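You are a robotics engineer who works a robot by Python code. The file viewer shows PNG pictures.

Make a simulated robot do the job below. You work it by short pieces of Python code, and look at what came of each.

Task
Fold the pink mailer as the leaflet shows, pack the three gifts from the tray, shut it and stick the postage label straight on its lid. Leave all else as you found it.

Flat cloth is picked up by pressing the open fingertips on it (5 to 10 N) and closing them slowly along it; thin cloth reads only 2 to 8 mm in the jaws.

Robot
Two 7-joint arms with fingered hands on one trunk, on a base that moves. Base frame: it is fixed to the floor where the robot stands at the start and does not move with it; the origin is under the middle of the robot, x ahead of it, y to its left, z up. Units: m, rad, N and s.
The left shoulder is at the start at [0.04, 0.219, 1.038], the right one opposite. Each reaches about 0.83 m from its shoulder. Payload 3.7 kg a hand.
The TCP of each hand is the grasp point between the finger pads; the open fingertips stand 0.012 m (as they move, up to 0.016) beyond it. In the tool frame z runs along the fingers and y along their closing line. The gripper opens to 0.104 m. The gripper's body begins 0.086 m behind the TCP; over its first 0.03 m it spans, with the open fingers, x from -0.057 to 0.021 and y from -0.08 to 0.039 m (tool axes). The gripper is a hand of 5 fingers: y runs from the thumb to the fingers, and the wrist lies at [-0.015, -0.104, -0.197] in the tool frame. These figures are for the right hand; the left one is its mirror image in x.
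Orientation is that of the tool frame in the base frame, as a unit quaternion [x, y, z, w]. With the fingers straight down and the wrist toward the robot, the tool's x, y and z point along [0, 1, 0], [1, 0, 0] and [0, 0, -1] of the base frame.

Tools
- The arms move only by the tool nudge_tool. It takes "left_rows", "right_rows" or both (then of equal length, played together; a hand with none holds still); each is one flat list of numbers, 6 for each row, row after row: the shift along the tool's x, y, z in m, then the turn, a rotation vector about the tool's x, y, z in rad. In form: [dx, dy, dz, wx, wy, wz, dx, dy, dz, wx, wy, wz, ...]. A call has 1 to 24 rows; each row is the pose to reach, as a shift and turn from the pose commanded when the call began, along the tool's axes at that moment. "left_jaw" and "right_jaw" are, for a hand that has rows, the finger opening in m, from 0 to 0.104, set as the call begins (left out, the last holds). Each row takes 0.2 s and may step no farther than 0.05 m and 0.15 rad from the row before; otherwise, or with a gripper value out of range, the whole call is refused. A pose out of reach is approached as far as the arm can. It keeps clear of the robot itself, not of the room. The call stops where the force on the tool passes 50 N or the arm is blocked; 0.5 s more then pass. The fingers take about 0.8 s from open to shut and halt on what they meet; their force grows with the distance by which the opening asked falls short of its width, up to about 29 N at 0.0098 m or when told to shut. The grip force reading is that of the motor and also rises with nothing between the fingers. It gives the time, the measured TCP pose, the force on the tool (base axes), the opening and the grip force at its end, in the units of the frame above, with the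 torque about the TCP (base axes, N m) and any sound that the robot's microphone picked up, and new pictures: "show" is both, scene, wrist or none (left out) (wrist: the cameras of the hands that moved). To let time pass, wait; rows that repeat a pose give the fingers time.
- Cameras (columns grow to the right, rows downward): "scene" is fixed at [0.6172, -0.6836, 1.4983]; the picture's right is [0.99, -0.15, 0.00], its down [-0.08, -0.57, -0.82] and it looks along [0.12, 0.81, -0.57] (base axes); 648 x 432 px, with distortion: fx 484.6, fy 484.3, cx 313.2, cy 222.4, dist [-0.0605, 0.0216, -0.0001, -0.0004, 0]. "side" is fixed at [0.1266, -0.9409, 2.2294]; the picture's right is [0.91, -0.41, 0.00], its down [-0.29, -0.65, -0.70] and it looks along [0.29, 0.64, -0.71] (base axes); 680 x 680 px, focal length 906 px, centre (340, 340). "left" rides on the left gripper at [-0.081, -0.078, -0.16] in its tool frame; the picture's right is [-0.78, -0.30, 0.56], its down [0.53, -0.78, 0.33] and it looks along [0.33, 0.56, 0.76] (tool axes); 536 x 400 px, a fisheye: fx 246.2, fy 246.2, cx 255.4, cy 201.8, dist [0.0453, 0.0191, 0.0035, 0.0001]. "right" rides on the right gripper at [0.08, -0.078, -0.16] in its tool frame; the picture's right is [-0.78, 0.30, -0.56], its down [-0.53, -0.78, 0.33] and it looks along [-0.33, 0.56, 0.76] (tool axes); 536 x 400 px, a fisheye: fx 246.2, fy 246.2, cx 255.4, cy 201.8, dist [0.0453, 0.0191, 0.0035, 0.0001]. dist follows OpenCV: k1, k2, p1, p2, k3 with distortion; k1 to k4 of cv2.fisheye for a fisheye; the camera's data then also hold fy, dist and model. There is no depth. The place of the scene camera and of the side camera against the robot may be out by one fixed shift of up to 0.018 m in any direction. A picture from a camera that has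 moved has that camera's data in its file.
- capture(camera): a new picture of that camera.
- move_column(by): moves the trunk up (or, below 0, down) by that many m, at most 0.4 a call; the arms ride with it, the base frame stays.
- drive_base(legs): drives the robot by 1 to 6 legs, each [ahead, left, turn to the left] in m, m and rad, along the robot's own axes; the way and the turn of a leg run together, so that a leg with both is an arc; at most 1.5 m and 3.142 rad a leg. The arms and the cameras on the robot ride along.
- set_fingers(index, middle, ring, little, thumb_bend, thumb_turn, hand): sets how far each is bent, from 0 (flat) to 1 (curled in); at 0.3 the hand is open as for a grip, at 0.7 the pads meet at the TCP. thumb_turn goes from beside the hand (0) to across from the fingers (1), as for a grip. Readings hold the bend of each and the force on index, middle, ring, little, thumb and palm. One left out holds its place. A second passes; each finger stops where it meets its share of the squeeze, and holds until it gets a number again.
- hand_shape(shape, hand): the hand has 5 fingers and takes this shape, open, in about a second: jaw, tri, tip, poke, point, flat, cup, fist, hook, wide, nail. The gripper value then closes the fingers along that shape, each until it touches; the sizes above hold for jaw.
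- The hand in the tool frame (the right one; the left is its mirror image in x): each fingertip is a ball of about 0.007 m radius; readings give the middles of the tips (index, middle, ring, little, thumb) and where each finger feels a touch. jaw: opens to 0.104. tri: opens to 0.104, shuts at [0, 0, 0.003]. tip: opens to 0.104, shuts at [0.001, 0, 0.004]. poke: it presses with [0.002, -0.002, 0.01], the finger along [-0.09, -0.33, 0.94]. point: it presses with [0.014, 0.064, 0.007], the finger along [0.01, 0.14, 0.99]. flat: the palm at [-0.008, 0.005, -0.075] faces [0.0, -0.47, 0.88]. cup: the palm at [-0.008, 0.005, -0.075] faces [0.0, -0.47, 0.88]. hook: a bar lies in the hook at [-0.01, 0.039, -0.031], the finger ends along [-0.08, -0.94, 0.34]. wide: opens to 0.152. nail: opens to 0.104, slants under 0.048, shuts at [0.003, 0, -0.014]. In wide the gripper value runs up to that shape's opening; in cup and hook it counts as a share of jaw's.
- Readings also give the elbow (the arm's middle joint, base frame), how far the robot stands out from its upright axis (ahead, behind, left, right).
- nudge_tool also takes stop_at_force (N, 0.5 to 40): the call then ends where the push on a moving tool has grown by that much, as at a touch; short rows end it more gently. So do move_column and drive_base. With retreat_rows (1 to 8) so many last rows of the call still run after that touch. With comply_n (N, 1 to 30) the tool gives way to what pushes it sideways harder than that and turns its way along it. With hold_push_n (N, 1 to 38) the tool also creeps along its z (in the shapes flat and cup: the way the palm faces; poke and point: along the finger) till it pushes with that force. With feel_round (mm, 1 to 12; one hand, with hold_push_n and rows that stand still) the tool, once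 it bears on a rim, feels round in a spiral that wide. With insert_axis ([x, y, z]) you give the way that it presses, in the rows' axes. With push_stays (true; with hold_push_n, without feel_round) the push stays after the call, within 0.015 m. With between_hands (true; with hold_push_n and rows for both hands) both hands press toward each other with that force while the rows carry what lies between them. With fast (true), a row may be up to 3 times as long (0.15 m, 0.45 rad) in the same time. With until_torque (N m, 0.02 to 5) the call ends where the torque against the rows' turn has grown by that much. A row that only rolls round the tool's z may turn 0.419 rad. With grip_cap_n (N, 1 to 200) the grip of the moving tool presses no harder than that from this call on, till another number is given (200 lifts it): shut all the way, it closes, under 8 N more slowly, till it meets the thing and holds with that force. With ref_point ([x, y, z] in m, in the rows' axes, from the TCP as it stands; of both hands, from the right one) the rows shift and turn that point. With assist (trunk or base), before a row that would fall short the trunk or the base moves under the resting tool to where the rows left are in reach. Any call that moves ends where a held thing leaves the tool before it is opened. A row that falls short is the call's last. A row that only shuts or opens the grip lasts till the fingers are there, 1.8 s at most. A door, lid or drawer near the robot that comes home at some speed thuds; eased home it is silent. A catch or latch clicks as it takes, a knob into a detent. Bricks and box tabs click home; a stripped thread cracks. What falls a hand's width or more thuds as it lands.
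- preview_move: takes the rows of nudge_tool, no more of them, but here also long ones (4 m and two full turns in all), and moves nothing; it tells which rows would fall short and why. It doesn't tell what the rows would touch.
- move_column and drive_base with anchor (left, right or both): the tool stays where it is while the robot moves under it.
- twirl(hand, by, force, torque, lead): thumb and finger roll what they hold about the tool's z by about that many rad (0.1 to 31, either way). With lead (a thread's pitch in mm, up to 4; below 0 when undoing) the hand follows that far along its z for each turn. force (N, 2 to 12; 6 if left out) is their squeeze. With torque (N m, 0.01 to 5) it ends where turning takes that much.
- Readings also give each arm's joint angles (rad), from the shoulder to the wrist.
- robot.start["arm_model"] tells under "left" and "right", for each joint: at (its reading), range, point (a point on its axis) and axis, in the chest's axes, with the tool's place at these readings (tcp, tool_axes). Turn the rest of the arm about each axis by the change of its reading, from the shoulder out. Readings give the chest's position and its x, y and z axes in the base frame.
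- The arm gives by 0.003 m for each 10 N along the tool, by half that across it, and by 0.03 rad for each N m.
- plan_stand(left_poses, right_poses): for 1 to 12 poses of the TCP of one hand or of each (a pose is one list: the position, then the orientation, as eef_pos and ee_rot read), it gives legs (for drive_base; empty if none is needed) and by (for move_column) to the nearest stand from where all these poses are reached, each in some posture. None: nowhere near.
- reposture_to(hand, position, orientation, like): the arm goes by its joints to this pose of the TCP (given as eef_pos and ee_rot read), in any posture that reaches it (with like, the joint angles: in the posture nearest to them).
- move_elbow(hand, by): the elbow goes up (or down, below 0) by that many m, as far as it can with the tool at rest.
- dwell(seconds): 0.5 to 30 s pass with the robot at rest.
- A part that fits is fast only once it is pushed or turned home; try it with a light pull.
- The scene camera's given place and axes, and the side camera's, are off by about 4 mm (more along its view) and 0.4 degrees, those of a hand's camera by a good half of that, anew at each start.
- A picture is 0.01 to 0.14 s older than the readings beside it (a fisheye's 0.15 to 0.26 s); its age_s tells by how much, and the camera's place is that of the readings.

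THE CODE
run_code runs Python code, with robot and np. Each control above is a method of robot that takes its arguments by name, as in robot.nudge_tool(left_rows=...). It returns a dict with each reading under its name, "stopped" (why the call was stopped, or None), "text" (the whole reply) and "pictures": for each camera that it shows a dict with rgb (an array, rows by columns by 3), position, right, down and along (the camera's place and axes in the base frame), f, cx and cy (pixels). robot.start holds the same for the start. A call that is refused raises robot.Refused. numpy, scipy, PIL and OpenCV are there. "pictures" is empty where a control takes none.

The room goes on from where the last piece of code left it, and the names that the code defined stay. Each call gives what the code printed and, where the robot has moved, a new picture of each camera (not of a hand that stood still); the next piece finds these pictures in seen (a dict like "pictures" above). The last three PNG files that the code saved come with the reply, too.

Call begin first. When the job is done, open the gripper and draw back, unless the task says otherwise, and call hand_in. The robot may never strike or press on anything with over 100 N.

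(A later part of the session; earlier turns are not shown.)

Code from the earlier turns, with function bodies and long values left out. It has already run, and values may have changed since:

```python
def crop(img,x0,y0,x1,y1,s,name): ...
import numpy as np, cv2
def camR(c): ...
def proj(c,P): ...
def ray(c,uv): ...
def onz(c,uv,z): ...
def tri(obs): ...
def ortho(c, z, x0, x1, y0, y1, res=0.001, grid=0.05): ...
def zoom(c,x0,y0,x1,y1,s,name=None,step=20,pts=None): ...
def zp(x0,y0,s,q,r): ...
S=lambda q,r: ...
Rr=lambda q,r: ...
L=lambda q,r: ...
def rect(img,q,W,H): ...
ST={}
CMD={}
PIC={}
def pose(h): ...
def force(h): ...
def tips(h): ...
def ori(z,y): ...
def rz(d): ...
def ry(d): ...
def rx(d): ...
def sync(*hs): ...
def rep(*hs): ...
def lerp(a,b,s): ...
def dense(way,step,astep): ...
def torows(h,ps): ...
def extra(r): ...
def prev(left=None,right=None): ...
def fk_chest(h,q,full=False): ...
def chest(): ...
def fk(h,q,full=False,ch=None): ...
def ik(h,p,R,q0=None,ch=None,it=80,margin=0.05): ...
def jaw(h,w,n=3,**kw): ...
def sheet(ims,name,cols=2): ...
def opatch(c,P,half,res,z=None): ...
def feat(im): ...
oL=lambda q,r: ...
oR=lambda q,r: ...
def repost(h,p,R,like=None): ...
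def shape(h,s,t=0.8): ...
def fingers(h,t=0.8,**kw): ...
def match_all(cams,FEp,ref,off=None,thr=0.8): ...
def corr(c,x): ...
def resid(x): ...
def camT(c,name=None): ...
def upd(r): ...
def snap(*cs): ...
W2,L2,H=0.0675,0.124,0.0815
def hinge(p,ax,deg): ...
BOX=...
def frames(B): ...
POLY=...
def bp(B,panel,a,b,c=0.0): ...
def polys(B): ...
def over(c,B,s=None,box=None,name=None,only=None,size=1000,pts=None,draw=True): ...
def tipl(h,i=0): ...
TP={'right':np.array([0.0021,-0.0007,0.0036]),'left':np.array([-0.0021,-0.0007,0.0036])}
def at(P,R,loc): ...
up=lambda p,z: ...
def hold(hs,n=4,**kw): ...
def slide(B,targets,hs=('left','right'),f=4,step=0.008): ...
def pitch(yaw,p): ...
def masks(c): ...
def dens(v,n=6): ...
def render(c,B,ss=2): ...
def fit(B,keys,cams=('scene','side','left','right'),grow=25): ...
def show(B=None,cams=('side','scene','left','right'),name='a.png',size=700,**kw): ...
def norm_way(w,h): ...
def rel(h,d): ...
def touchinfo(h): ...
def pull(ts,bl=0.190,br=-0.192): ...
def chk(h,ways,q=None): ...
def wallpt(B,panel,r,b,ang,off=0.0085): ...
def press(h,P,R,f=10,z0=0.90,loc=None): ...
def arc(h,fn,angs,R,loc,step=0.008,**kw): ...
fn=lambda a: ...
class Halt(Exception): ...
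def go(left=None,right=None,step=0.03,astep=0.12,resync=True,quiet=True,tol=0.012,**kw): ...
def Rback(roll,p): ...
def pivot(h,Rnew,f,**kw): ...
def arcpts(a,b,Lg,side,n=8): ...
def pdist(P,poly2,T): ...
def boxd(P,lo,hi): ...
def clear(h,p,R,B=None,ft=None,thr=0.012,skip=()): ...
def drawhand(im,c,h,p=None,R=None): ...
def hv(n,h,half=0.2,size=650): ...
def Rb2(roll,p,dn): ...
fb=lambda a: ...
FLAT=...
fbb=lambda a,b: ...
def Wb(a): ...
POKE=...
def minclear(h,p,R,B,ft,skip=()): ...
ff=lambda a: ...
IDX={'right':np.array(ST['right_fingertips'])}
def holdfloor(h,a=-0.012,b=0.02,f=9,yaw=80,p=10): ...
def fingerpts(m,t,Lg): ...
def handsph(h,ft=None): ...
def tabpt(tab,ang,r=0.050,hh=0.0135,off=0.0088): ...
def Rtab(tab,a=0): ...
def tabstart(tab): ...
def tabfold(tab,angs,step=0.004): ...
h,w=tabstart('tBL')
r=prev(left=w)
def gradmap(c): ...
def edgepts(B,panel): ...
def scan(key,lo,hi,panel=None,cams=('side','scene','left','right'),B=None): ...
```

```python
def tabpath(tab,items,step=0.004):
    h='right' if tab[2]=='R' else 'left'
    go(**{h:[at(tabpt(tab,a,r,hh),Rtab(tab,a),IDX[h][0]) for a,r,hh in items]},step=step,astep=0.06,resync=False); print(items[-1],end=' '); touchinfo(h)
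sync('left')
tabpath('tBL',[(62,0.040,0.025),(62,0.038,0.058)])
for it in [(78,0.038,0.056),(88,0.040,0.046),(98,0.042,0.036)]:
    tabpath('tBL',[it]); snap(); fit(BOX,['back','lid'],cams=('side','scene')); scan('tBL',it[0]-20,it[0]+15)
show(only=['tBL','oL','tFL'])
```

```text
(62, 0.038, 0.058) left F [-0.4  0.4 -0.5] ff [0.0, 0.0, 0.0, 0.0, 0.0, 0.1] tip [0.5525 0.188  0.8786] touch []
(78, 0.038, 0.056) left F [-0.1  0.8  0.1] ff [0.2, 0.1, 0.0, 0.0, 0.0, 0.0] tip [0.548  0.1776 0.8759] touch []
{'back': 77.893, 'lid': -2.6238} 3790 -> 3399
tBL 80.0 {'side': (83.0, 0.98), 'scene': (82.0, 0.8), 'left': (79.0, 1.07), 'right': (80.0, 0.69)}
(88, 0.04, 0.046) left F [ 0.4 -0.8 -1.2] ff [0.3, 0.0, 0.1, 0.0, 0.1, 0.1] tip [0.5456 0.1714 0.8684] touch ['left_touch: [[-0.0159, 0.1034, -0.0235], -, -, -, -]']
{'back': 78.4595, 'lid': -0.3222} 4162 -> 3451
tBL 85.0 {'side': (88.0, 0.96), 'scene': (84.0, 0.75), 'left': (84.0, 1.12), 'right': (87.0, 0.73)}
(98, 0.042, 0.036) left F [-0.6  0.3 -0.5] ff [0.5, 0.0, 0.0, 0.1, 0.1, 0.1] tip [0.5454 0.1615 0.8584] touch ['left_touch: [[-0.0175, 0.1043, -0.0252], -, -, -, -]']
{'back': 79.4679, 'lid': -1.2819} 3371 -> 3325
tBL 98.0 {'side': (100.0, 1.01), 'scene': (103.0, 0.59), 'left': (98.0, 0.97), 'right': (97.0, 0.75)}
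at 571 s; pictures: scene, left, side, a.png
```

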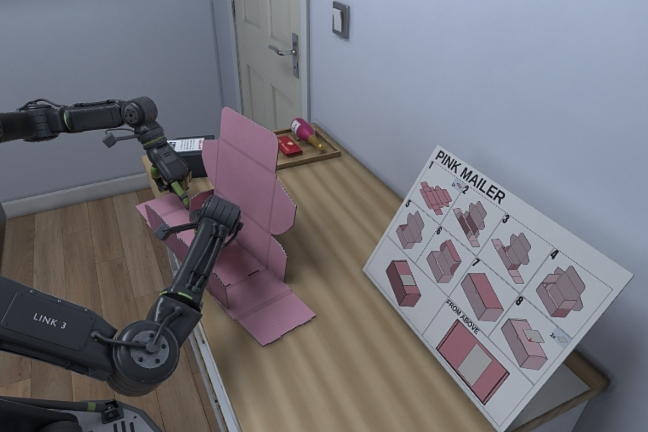

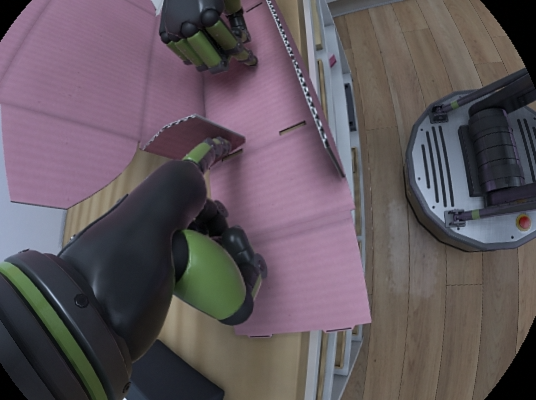

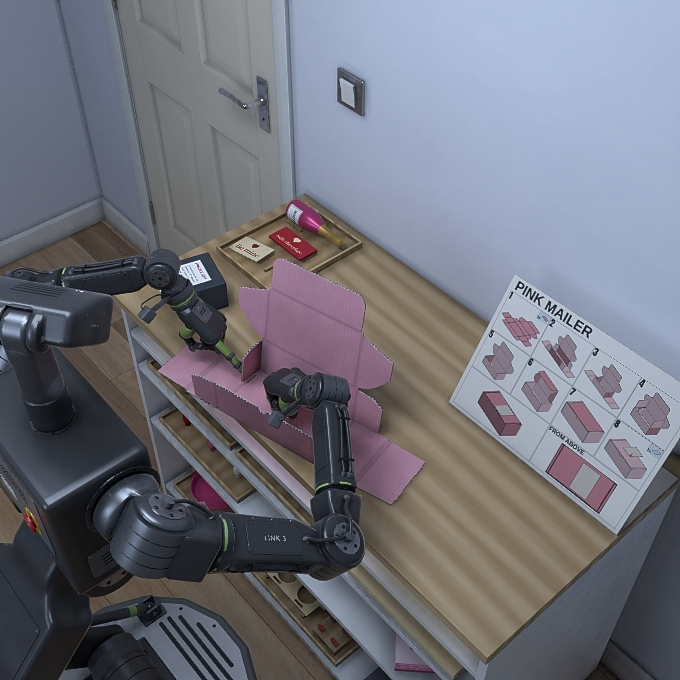

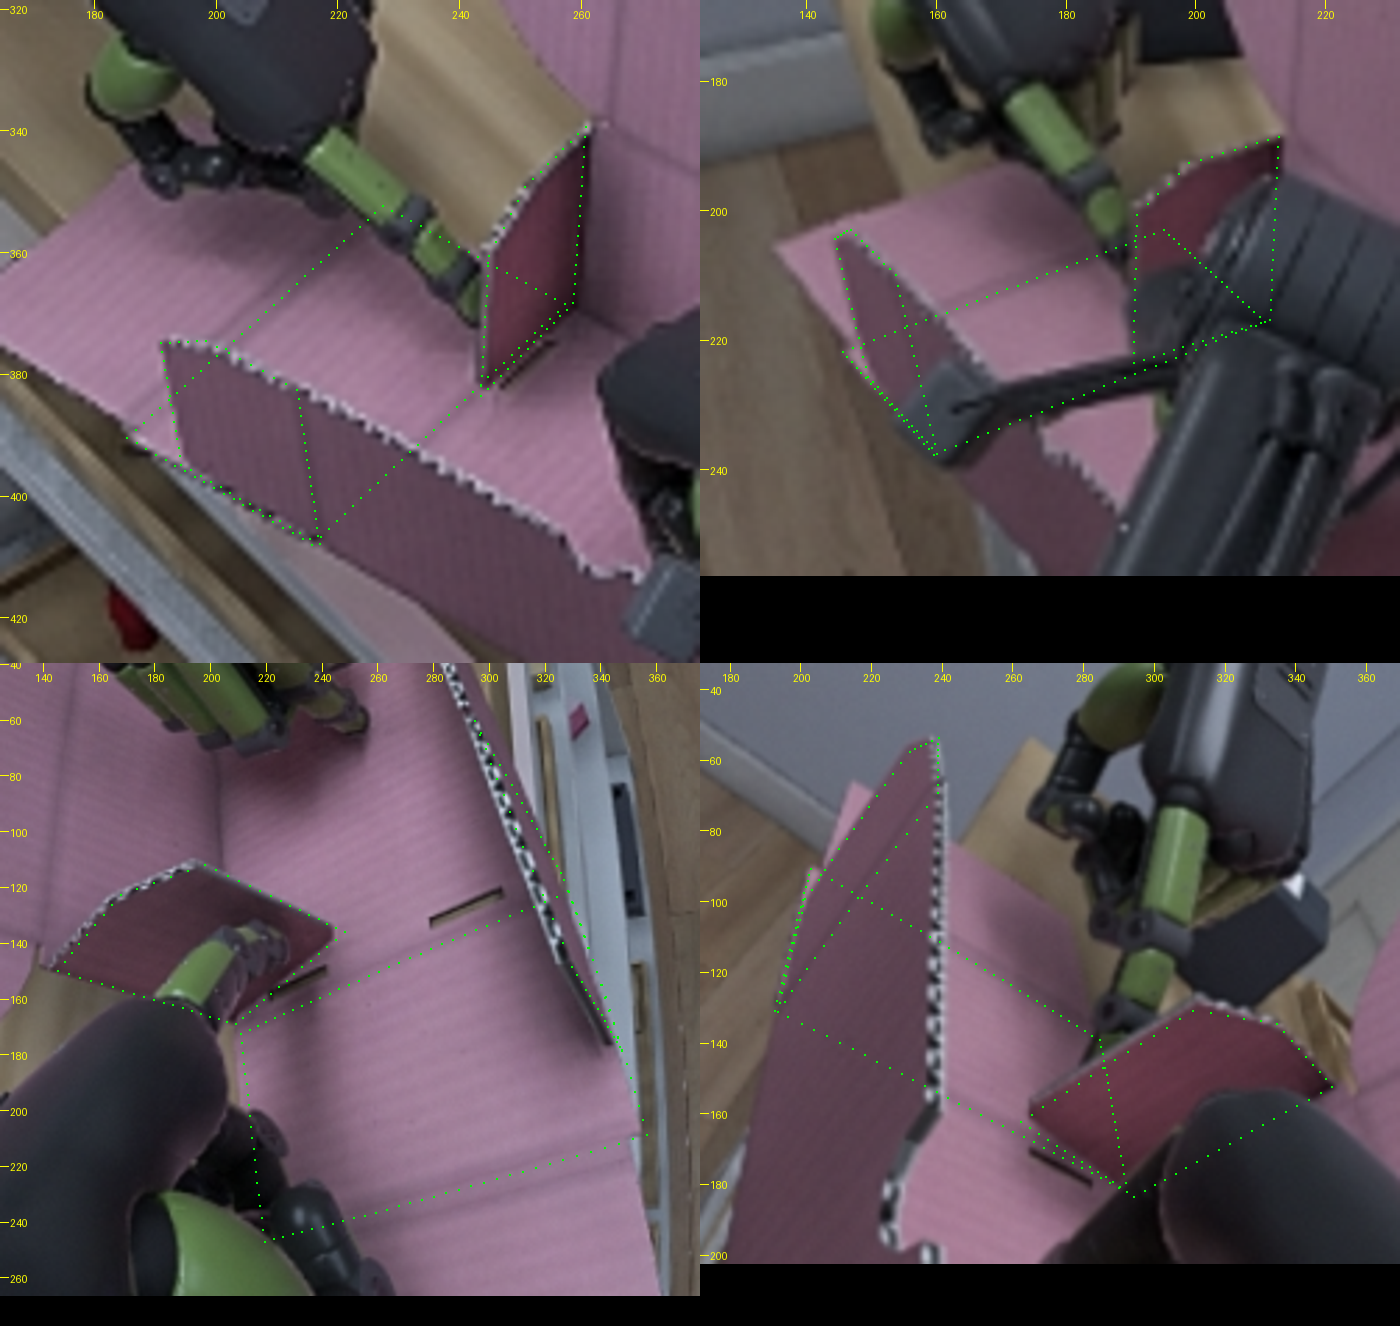

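```python
for it in [(114,0.044,0.030),(134,0.046,0.025)]:
    tabpath('tBL',[it]); snap(); fit(BOX,['back','lid'],cams=('side','scene')); scan('tBL',it[0]-20,it[0]+10)
tabpath('tBL',[(115,0.046,0.025),(100,0.046,0.025),(80,0.046,0.025),(68,0.046,0.025)]); snap(); BOX['tBL']=90; fit(BOX,['x','y','yaw','back','lid']); scan('tBL',70,110)
show(only=['tBL','oL','tFL'])
```

```text
(114, 0.044, 0.03) left F [-0.6  1.2 -0.6] ff [0.9, 0.0, 0.0, 0.1, 0.1, 0.0] tip [0.5497 0.1414 0.8568] touch ['left_touch: [[-0.0113, 0.1107, -0.0354], -, -, -, -]']
{'back': 79.1723, 'lid': -0.7669} 3498 -> 3493
tBL 116.0 {'side': (120.0, 1.13), 'scene': (122.0, 0.61), 'left': (117.0, 0.81), 'right': (116.0, 1.0)}
(134, 0.046, 0.025) left F [-1.  -0.  -0.1] ff [1.3, 0.0, 0.1, 0.1, 0.0, 0.0] tip [0.5539 0.1358 0.847 ] touch ['left_touch: [[-0.0093, 0.1048, -0.025], -, -, -, -]']
{'back': 77.9548, 'lid': -0.4807} 3836 -> 3652
tBL 135.0 {'side': (127.0, 0.96), 'scene': (126.0, 0.45), 'left': (140.0, 0.51), 'right': (120.0, 0.37)}
(68, 0.046, 0.025) left F [-0.   0.6 -0.1] ff [0.0, 0.0, 0.0, 0.0, 0.0, 0.0] tip [0.5439 0.1847 0.8478] touch []
{'x': 0.5591, 'y': 0.0413, 'yaw': 10.3243, 'back': 75.7313, 'lid': -0.0998} 25068 -> 8990
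tBL 92.0 {'side': (94.0, 1.11), 'scene': (96.0, 0.7), 'left': (90.0, 1.05), 'right': (92.0, 1.01)}
at 580 s; pictures: scene, left, side, a.png
```

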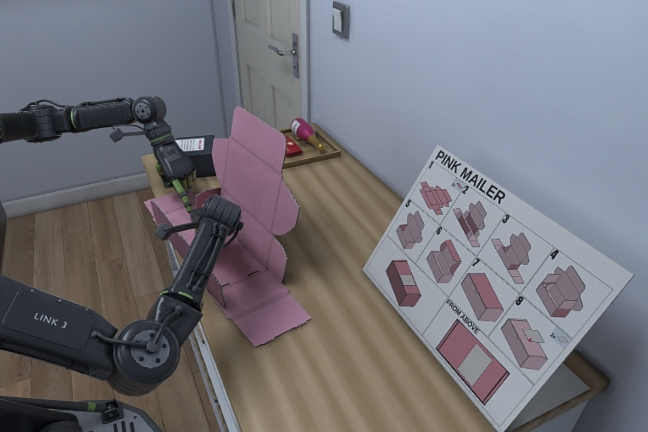

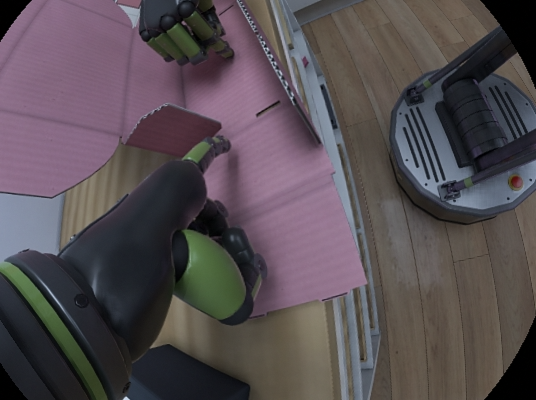

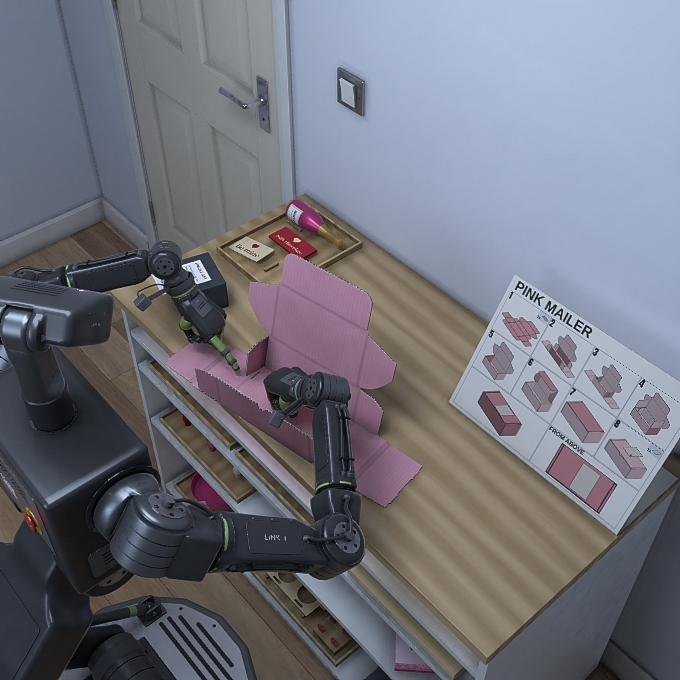

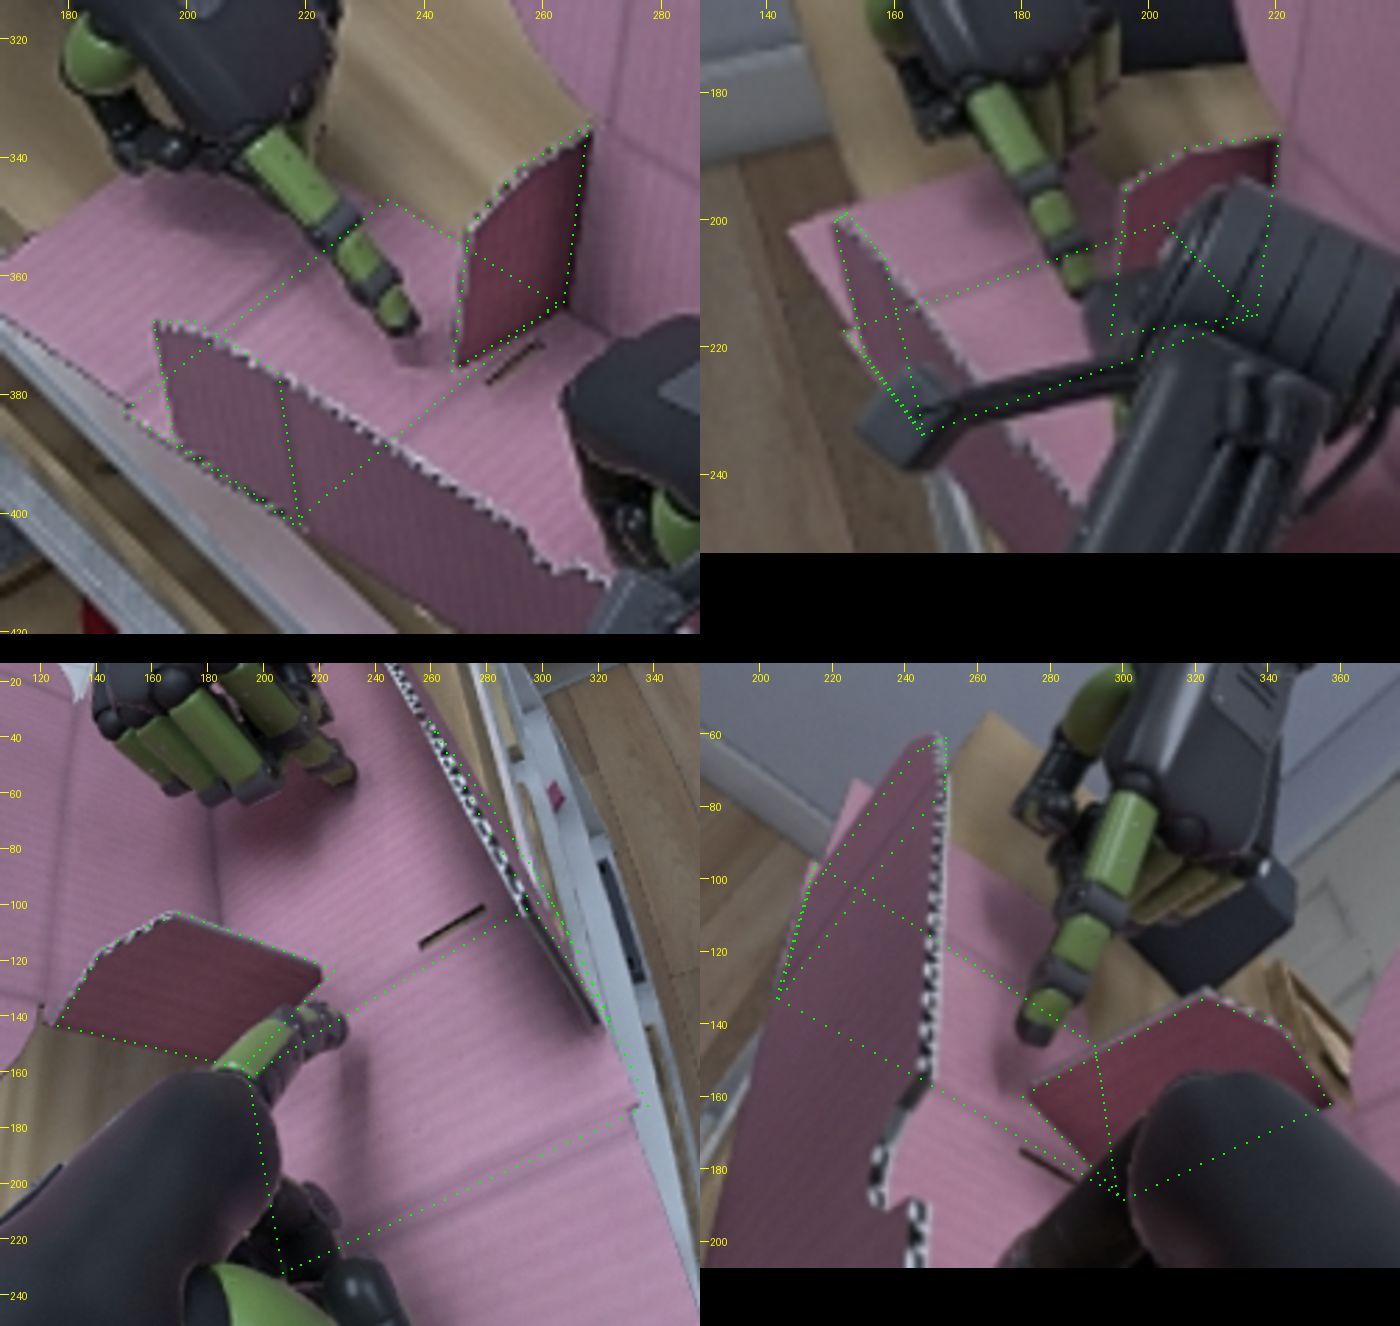

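```python
def safe(h,ws,B=None,thr=0.003,ok=(),ft=None,n=4):
    ws=norm_way(ws,h); cur=pose(h); bad=[]
    for k,x in enumerate(ws):
        for s in np.linspace(0,1,n+1)[1:]:
            c=[y for y in clear(h,*lerp(cur,x,s),B,ft,thr=thr).split(', ') if y and not y.startswith(tuple(ok))] if ok else [y for y in clear(h,*lerp(cur,x,s),B,ft,thr=thr).split(', ') if y]
            if c: bad.append((k,round(float(s),2),c))
        cur=x
    r=robot.preview_move(**{h+'_rows':torows(h,ws)})
    if 'every row' not in r['text']: bad.append(r['text'][:300])
    if bad: raise Halt(str(bad))
    return ws
touchinfo('right')
sync('left'); d=rz(BOX['yaw']).apply([0,1,0])
h,w=tabstart('tFL'); w=[(CMD['left'][0]+d*0.06+[0,0,0.01],CMD['left'][1]),at(tabpt('tFL',-14)+d*0.045+[0,0,0.015],Rtab('tFL'),IDX['left'][0]),w[2]]
go(left=safe('left',w))
tabpath('tFL',[(0,0.05,0.0135),(10,0.05,0.0135)]); tabpath('tFL',[(25,0.05,0.014),(40,0.05,0.016)]); snap(); fit(BOX,['x','y','yaw']); scan('tFL',0,60); scan('front',75,110)
show(only=['tBL','oL','tFL'])
```

```text
right F [ 2.7  2.8 10.9] ff [10.7, 0.0, 0.0, 0.0, 0.1, 0.0] tip [0.5402 0.0402 0.8299] touch ['right_touch: [[0.0057, -0.0052, 0.0082], -, -, -, -]']
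start 
start 
start tFL-index 12
(10, 0.05, 0.0135) left F [ 0.  -1.   0.6] ff [0.6, 0.1, 0.0, 0.0, 0.0, 0.0] tip [0.4609 0.203  0.8306] touch ['left_touch: [[-0.0057, 0.0972, -0.0221], -, -, -, -]']
(40, 0.05, 0.016) left F [ 1.1  4.9 -0.4] ff [4.5, 0.0, 0.1, 0.0, 0.0, 0.0] tip [0.4885 0.2029 0.8312] touch ['left_touch: [[-0.0136, 0.1, -0.0261], -, -, -, -]']
{'x': 0.5582, 'y': 0.0348, 'yaw': 12.5877} 15332 -> 9615
tFL 33.0 {'side': (27.0, 0.56), 'scene': (7.0, 0.63), 'left': (18.0, 0.73), 'right': (0.0, 0.51)}
front 75.0 {'side': (75.0, 0.84), 'scene': (78.0, 0.67), 'left': (77.0, 0.46), 'right': (75.0, 0.9)}
at 587 s; pictures: scene, left, side, a.png
```

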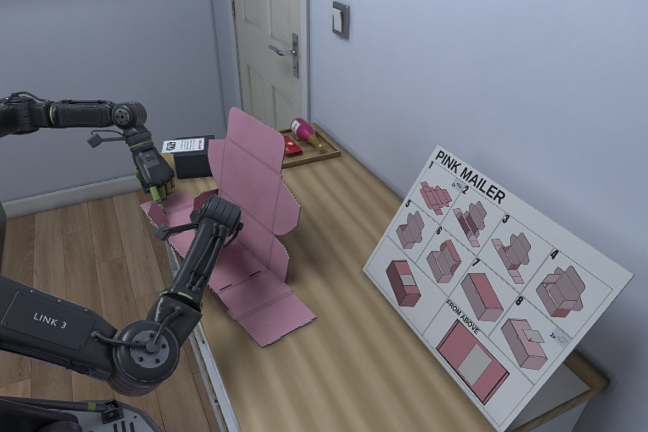

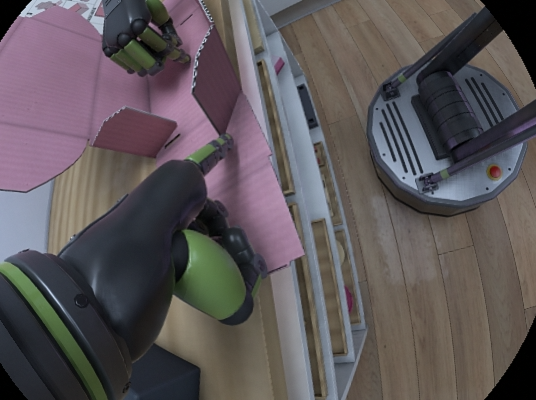

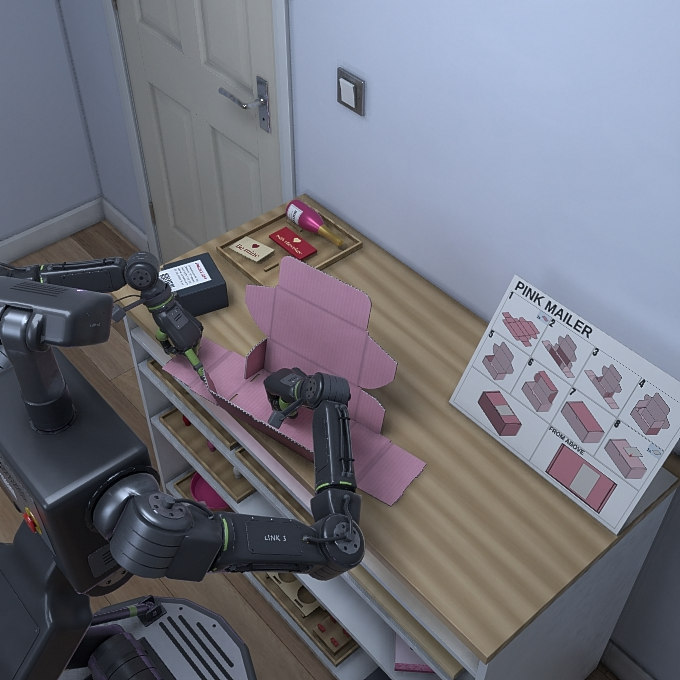

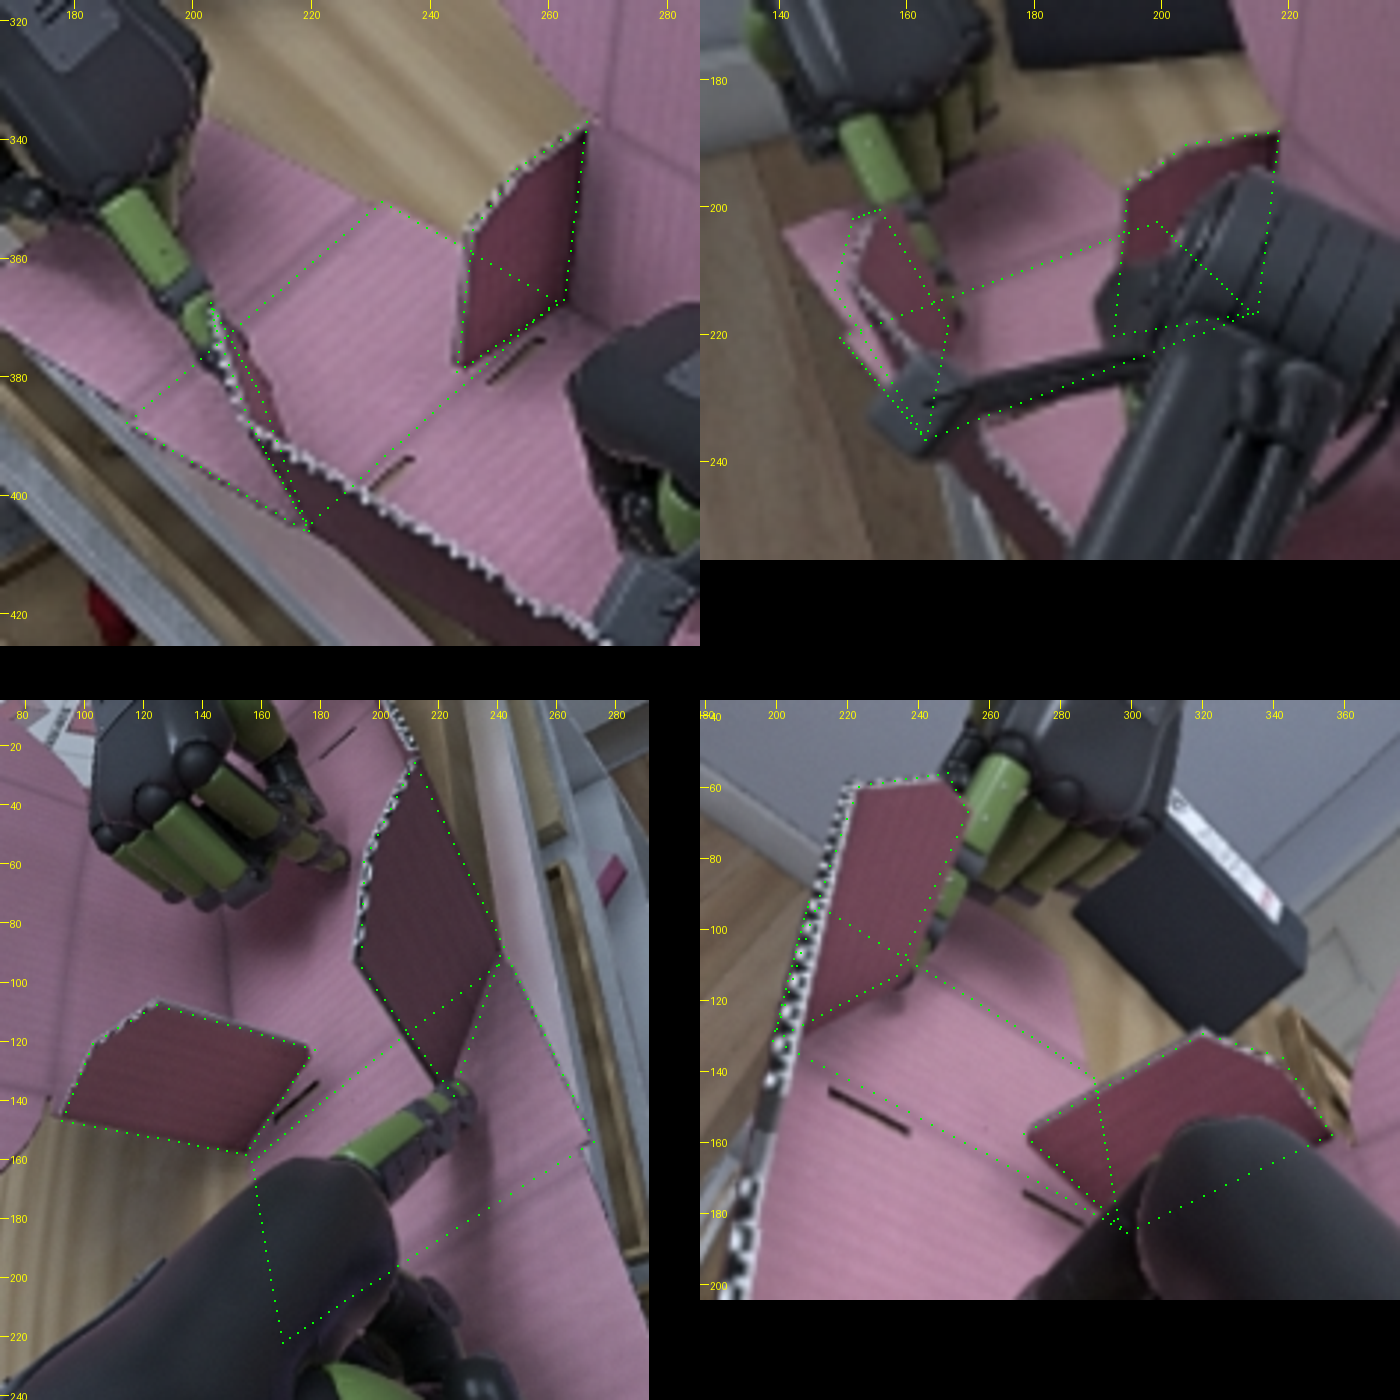

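```python
print(pose('left')[0]-CMD['left'][0],ST['left_fingertips'][0],IDX['left'][0])
sync('left'); go(left=[rel('left',[-0.008,0.008,0.002]),rel('left',[-0.03,0.025,0.012])],step=0.004); touchinfo('left'); touchinfo('right')
print(pose('left')[0]-CMD['left'][0],ST['left_fingertips'][0])
snap(); BOX.update(front=82,tFL=5); fit(BOX,['x','y','yaw','front']); scan('front',70,100); scan('tFL',-10,40); show(only=['tBL','oL','tFL'])
```

```text
[-0.0002  0.0049 -0.0019] [-0.011, 0.0949, -0.0214] [-0.012   0.0966 -0.0252]
left F [ 0.2 -0.5  0.3] ff [0.0, 0.1, 0.0, 0.0, 0.0, 0.0] tip [0.4577 0.2214 0.847 ] touch []
right F [-0.8 -5.3 10.5] ff [10.9, 0.0, 0.1, 0.0, 0.0, 0.0] tip [0.5384 0.0371 0.8321] touch ['right_touch: [[0.0071, -0.0075, 0.0064], -, -, -, -]']
[-0.0001 -0.0048  0.0004] [-0.0116, 0.0958, -0.025]
{'x': 0.5591, 'y': 0.0344, 'yaw': 12.8464, 'front': 85.5962} 10847 -> 10487
front 79.0 {'side': (78.0, 1.01), 'scene': (77.0, 0.68), 'left': (79.0, 0.72), 'right': (79.0, 0.92)}
tFL 16.0 {'side': (15.0, 1.09), 'scene': (6.0, 0.73), 'left': (18.0, 1.05), 'right': (6.0, 0.75)}
at 590 s; pictures: scene, left, side, a.png
```

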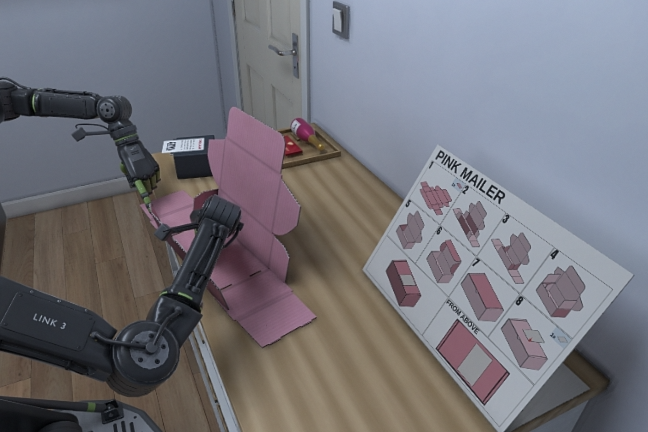

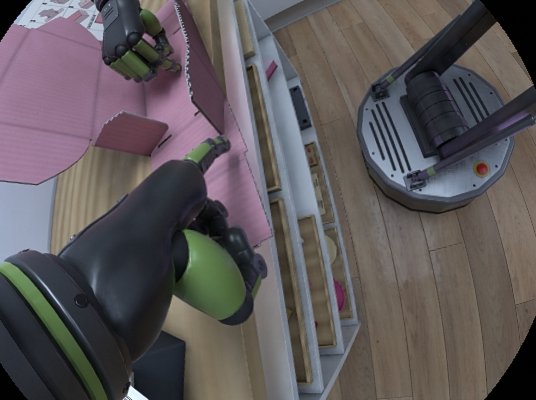

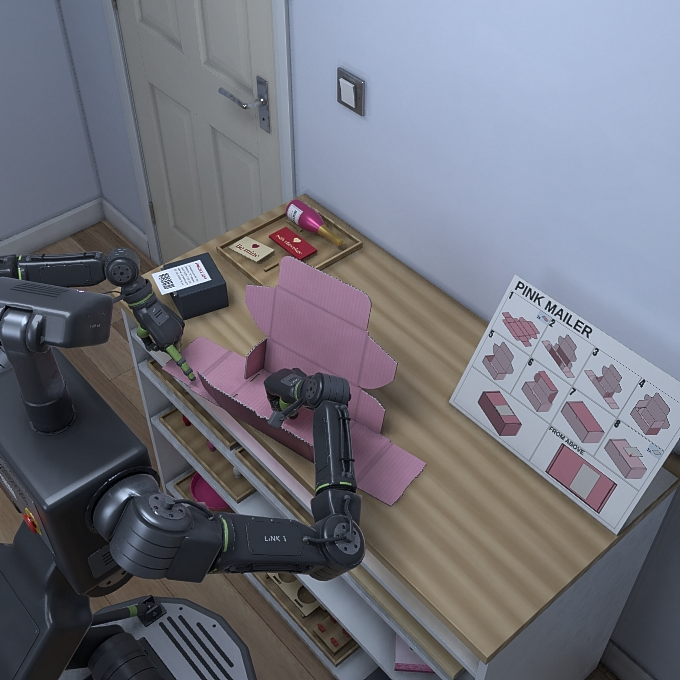

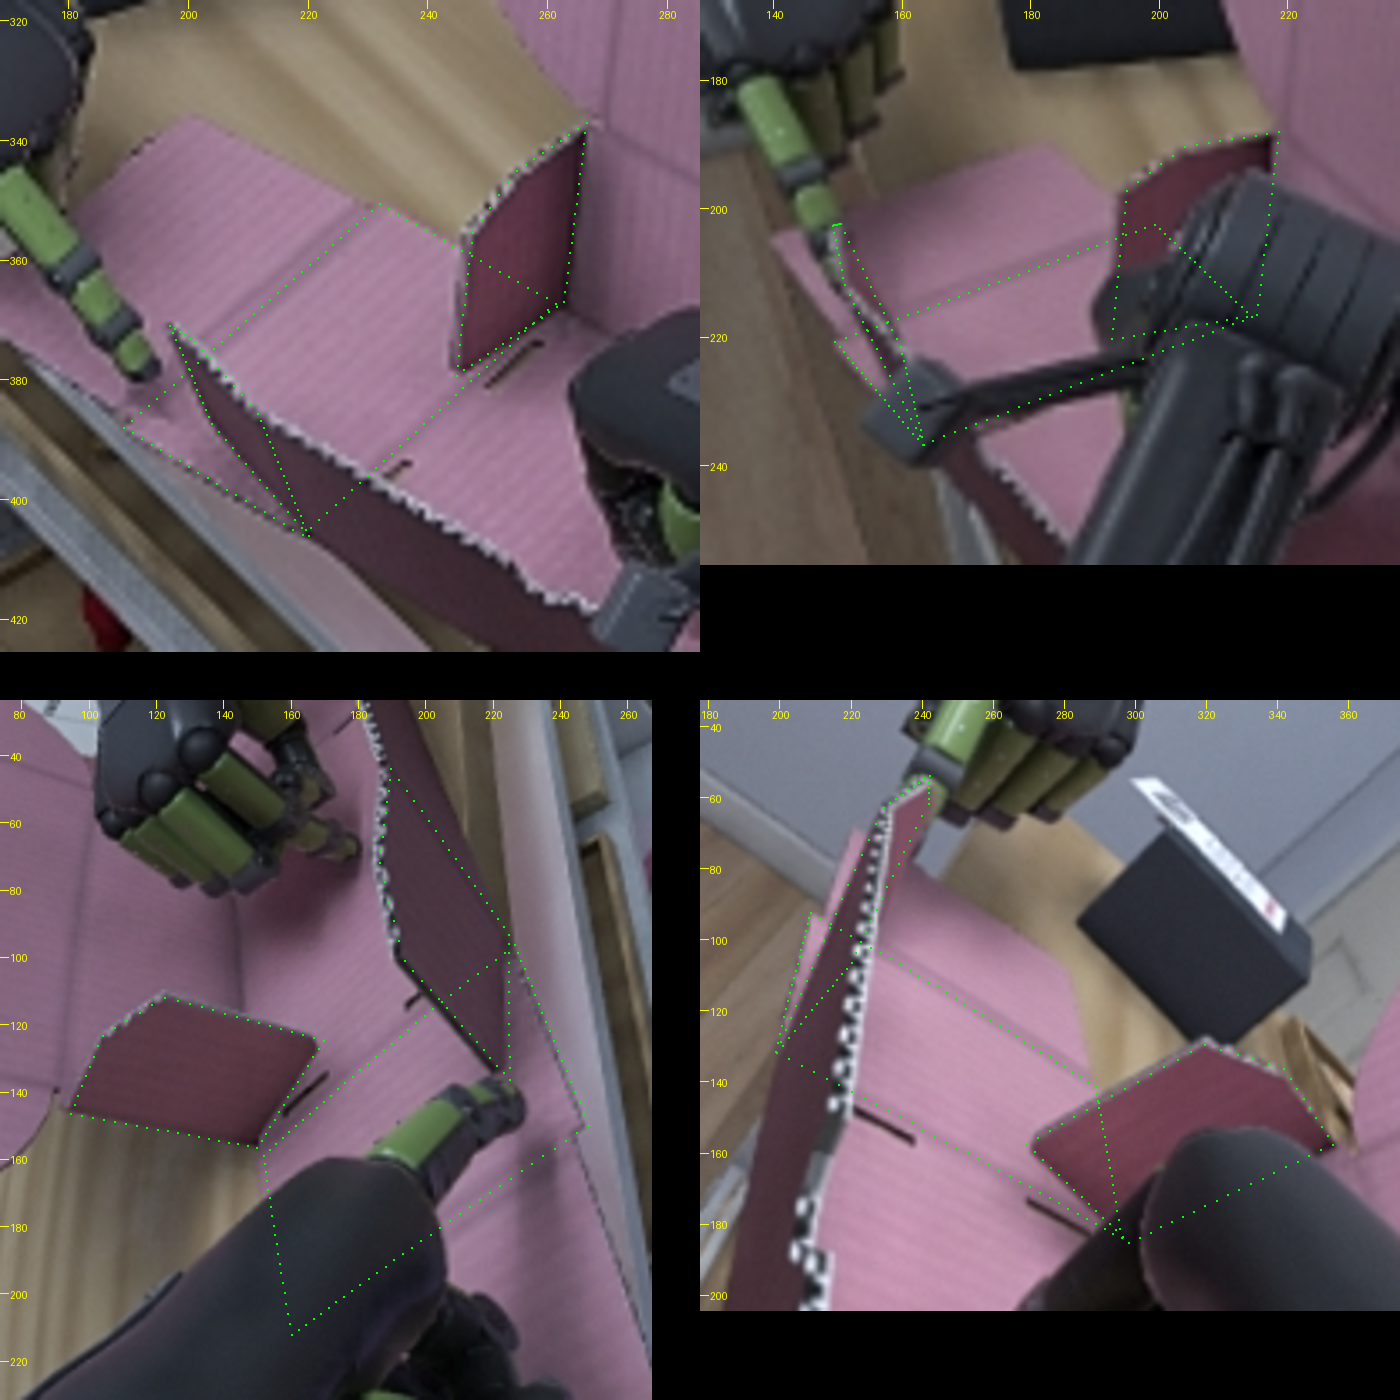

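```python
import inspect
sync('left','right')
print(BOX)
rep()
```

```text
{'x': 0.5590745126688305, 'y': 0.03444978857242242, 'yaw': 12.84641062566573, 'z': 0.821, 'front': 79.0, 'back': 75.73125702503653, 'lid': -0.09979263921830261, 'tuck': 0, 'tFL': 16.0, 'tFR': 7, 'tBL': 92.0, 'tBR': 1.7210526501345358, 'oL': 0, 'oR': 0, 'sL': 0, 'sR': 0, 'iL': 0, 'iR': 0, 'wL': 0, 'wR': 0}
left p [0.4391 0.319  0.8395] y [ 0.3  -0.94 -0.18] z [-0.05  0.17 -0.98] F [ 0.2 -0.5  0.3] open 0.086 grip 0.1 ff [0.0, 0.1, 0.0, 0.0, 0.0, 0.0] q [ 0.54  1.4  -0.68  2.01  1.7  -1.17 -0.79]
right p [0.5423 0.0442 0.8325] y [0.02 0.98 0.21] z [ 0.    0.21 -0.98] F [-0.8 -5.3 10.5] open 0.0 grip 0.0 ff [10.9, 0.0, 0.1, 0.0, 0.0, 0.0] q [ 0.93  0.36 -1.02  1.54  1.47 -1.09 -0.69]
at 590 s; pictures: none, as the robot has not moved
```

```python
snap()
show()
from PIL import Image
Image.fromarray(PIC['side']['rgb']).save('b.png')
Image.fromarray(PIC['scene']['rgb']).save('c.png')
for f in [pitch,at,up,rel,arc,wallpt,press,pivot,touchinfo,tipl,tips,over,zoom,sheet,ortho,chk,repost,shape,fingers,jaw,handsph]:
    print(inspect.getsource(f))
print(POLY); print(TP,POKE,FLAT,IDX,W2,L2)
```

```text
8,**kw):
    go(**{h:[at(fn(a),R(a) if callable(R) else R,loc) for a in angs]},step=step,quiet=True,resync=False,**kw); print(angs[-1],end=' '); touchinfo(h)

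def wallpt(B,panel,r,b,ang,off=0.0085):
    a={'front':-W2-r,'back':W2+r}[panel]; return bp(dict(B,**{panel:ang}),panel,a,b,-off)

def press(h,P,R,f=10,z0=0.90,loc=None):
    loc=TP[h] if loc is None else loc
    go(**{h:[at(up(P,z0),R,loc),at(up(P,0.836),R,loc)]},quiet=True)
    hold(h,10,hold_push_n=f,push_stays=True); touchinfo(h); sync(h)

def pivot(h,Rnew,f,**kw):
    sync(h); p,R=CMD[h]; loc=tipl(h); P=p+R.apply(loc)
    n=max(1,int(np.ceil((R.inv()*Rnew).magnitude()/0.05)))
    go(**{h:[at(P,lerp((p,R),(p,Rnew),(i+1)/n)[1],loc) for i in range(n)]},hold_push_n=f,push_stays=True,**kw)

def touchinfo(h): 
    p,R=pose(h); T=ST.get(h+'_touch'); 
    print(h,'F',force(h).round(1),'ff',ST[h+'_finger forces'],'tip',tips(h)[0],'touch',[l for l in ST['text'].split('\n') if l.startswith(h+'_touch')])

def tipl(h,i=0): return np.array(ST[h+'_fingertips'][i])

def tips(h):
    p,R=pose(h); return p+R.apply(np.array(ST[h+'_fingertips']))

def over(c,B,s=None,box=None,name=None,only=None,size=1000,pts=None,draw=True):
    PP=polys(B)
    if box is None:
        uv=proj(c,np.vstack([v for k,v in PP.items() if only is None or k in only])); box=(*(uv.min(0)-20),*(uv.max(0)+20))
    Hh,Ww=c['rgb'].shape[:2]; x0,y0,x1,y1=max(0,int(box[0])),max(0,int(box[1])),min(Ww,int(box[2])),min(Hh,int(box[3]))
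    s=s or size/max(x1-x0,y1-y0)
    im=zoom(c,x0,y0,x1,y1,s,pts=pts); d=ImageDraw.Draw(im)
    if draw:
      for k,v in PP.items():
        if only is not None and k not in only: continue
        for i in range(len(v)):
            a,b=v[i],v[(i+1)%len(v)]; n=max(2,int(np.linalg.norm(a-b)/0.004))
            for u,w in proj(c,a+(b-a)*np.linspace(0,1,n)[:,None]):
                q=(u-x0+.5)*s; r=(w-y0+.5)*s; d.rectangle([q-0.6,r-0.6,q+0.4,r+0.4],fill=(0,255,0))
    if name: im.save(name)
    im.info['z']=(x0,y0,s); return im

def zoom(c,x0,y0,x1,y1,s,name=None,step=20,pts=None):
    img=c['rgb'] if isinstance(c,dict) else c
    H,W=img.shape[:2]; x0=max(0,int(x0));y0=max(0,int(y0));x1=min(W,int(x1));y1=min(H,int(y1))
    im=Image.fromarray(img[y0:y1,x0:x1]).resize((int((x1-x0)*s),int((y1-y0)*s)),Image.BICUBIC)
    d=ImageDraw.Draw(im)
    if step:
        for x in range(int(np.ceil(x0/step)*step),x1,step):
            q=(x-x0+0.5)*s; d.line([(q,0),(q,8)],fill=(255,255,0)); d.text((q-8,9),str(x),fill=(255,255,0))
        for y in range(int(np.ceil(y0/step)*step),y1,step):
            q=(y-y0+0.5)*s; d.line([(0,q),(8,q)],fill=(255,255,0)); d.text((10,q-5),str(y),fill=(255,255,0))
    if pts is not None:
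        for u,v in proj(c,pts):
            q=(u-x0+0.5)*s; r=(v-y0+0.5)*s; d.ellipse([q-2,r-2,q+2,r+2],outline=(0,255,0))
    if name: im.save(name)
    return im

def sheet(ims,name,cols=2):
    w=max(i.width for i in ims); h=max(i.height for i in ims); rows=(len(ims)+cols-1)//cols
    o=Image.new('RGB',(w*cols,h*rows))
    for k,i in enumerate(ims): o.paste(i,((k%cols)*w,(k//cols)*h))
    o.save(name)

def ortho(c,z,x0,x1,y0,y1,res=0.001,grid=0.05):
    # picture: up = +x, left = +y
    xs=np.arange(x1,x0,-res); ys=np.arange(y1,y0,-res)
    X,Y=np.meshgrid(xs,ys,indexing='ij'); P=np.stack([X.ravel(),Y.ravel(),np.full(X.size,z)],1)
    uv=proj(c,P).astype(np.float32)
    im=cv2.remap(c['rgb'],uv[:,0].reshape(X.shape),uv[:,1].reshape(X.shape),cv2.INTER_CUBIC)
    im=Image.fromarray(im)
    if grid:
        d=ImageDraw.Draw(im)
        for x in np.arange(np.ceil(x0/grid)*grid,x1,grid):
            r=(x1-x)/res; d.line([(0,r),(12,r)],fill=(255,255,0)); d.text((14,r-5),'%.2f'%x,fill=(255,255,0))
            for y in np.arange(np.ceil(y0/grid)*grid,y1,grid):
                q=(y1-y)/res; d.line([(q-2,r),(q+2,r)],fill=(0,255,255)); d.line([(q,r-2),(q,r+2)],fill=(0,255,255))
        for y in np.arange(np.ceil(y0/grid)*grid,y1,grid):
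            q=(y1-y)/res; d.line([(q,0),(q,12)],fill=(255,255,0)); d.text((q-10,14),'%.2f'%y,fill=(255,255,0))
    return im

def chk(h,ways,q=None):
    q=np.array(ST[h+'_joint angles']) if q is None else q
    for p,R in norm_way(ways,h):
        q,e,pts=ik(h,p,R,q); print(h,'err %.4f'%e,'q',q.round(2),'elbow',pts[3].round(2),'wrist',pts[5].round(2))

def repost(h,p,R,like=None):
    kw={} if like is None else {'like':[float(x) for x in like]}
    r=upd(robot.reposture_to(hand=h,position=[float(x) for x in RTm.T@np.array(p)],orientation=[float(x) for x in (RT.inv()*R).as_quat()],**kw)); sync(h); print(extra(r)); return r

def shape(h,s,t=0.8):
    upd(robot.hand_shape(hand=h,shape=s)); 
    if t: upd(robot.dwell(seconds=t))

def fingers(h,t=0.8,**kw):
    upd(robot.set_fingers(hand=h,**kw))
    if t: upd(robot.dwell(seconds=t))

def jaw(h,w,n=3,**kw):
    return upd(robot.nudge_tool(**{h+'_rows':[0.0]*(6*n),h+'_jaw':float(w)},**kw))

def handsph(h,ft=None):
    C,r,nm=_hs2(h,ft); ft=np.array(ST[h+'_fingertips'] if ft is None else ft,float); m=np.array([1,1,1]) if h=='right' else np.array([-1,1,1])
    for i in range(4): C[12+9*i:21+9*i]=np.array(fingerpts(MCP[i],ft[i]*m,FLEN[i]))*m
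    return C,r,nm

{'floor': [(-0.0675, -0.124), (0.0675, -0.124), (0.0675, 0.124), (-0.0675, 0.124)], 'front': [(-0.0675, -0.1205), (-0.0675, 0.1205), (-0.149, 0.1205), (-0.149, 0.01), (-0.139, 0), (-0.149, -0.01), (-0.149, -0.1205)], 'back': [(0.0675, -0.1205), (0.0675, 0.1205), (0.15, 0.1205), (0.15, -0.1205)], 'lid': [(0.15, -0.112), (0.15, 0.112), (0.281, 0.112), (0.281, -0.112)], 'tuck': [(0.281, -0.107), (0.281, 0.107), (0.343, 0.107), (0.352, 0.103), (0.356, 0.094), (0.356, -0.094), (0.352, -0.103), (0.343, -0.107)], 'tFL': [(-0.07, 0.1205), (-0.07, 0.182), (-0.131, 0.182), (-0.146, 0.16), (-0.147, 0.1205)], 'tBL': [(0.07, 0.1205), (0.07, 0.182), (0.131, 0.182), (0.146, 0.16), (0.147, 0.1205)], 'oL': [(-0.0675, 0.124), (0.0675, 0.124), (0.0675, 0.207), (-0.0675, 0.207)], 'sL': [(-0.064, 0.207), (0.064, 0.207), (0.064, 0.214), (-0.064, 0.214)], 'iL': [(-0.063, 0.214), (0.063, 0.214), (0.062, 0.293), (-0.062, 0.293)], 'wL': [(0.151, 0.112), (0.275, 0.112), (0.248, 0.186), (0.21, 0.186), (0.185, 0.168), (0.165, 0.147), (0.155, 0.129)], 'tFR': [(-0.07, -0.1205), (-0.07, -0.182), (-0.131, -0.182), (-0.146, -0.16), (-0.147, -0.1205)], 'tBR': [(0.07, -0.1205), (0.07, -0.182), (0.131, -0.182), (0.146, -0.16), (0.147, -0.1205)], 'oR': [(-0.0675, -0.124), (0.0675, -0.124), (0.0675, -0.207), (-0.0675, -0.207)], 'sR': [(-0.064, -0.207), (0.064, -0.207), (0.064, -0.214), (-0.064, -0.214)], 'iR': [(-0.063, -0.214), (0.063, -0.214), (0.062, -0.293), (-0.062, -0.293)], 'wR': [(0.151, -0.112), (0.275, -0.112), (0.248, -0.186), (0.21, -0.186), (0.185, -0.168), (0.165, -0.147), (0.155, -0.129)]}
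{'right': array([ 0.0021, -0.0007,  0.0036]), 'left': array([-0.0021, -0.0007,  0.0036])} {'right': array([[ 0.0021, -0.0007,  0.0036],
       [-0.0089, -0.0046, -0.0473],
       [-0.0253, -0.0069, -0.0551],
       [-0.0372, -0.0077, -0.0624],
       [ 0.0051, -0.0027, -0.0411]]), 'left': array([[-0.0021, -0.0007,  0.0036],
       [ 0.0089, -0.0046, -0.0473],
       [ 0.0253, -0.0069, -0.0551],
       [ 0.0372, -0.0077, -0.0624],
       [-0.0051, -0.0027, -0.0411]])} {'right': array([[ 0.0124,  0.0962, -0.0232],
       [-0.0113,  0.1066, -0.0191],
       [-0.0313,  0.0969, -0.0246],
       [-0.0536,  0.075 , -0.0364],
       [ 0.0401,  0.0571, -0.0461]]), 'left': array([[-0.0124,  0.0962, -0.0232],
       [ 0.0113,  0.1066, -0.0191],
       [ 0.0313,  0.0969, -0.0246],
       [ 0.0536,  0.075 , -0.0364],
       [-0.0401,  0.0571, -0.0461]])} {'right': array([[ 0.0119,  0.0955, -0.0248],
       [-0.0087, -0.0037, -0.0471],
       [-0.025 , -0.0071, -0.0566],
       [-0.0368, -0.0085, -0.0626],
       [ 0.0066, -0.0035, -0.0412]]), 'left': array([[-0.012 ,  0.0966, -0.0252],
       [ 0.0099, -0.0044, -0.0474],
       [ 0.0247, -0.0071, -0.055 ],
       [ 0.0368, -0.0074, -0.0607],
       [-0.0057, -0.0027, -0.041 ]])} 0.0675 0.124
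at 590 s; pictures: a.png, b.png, c.png
```

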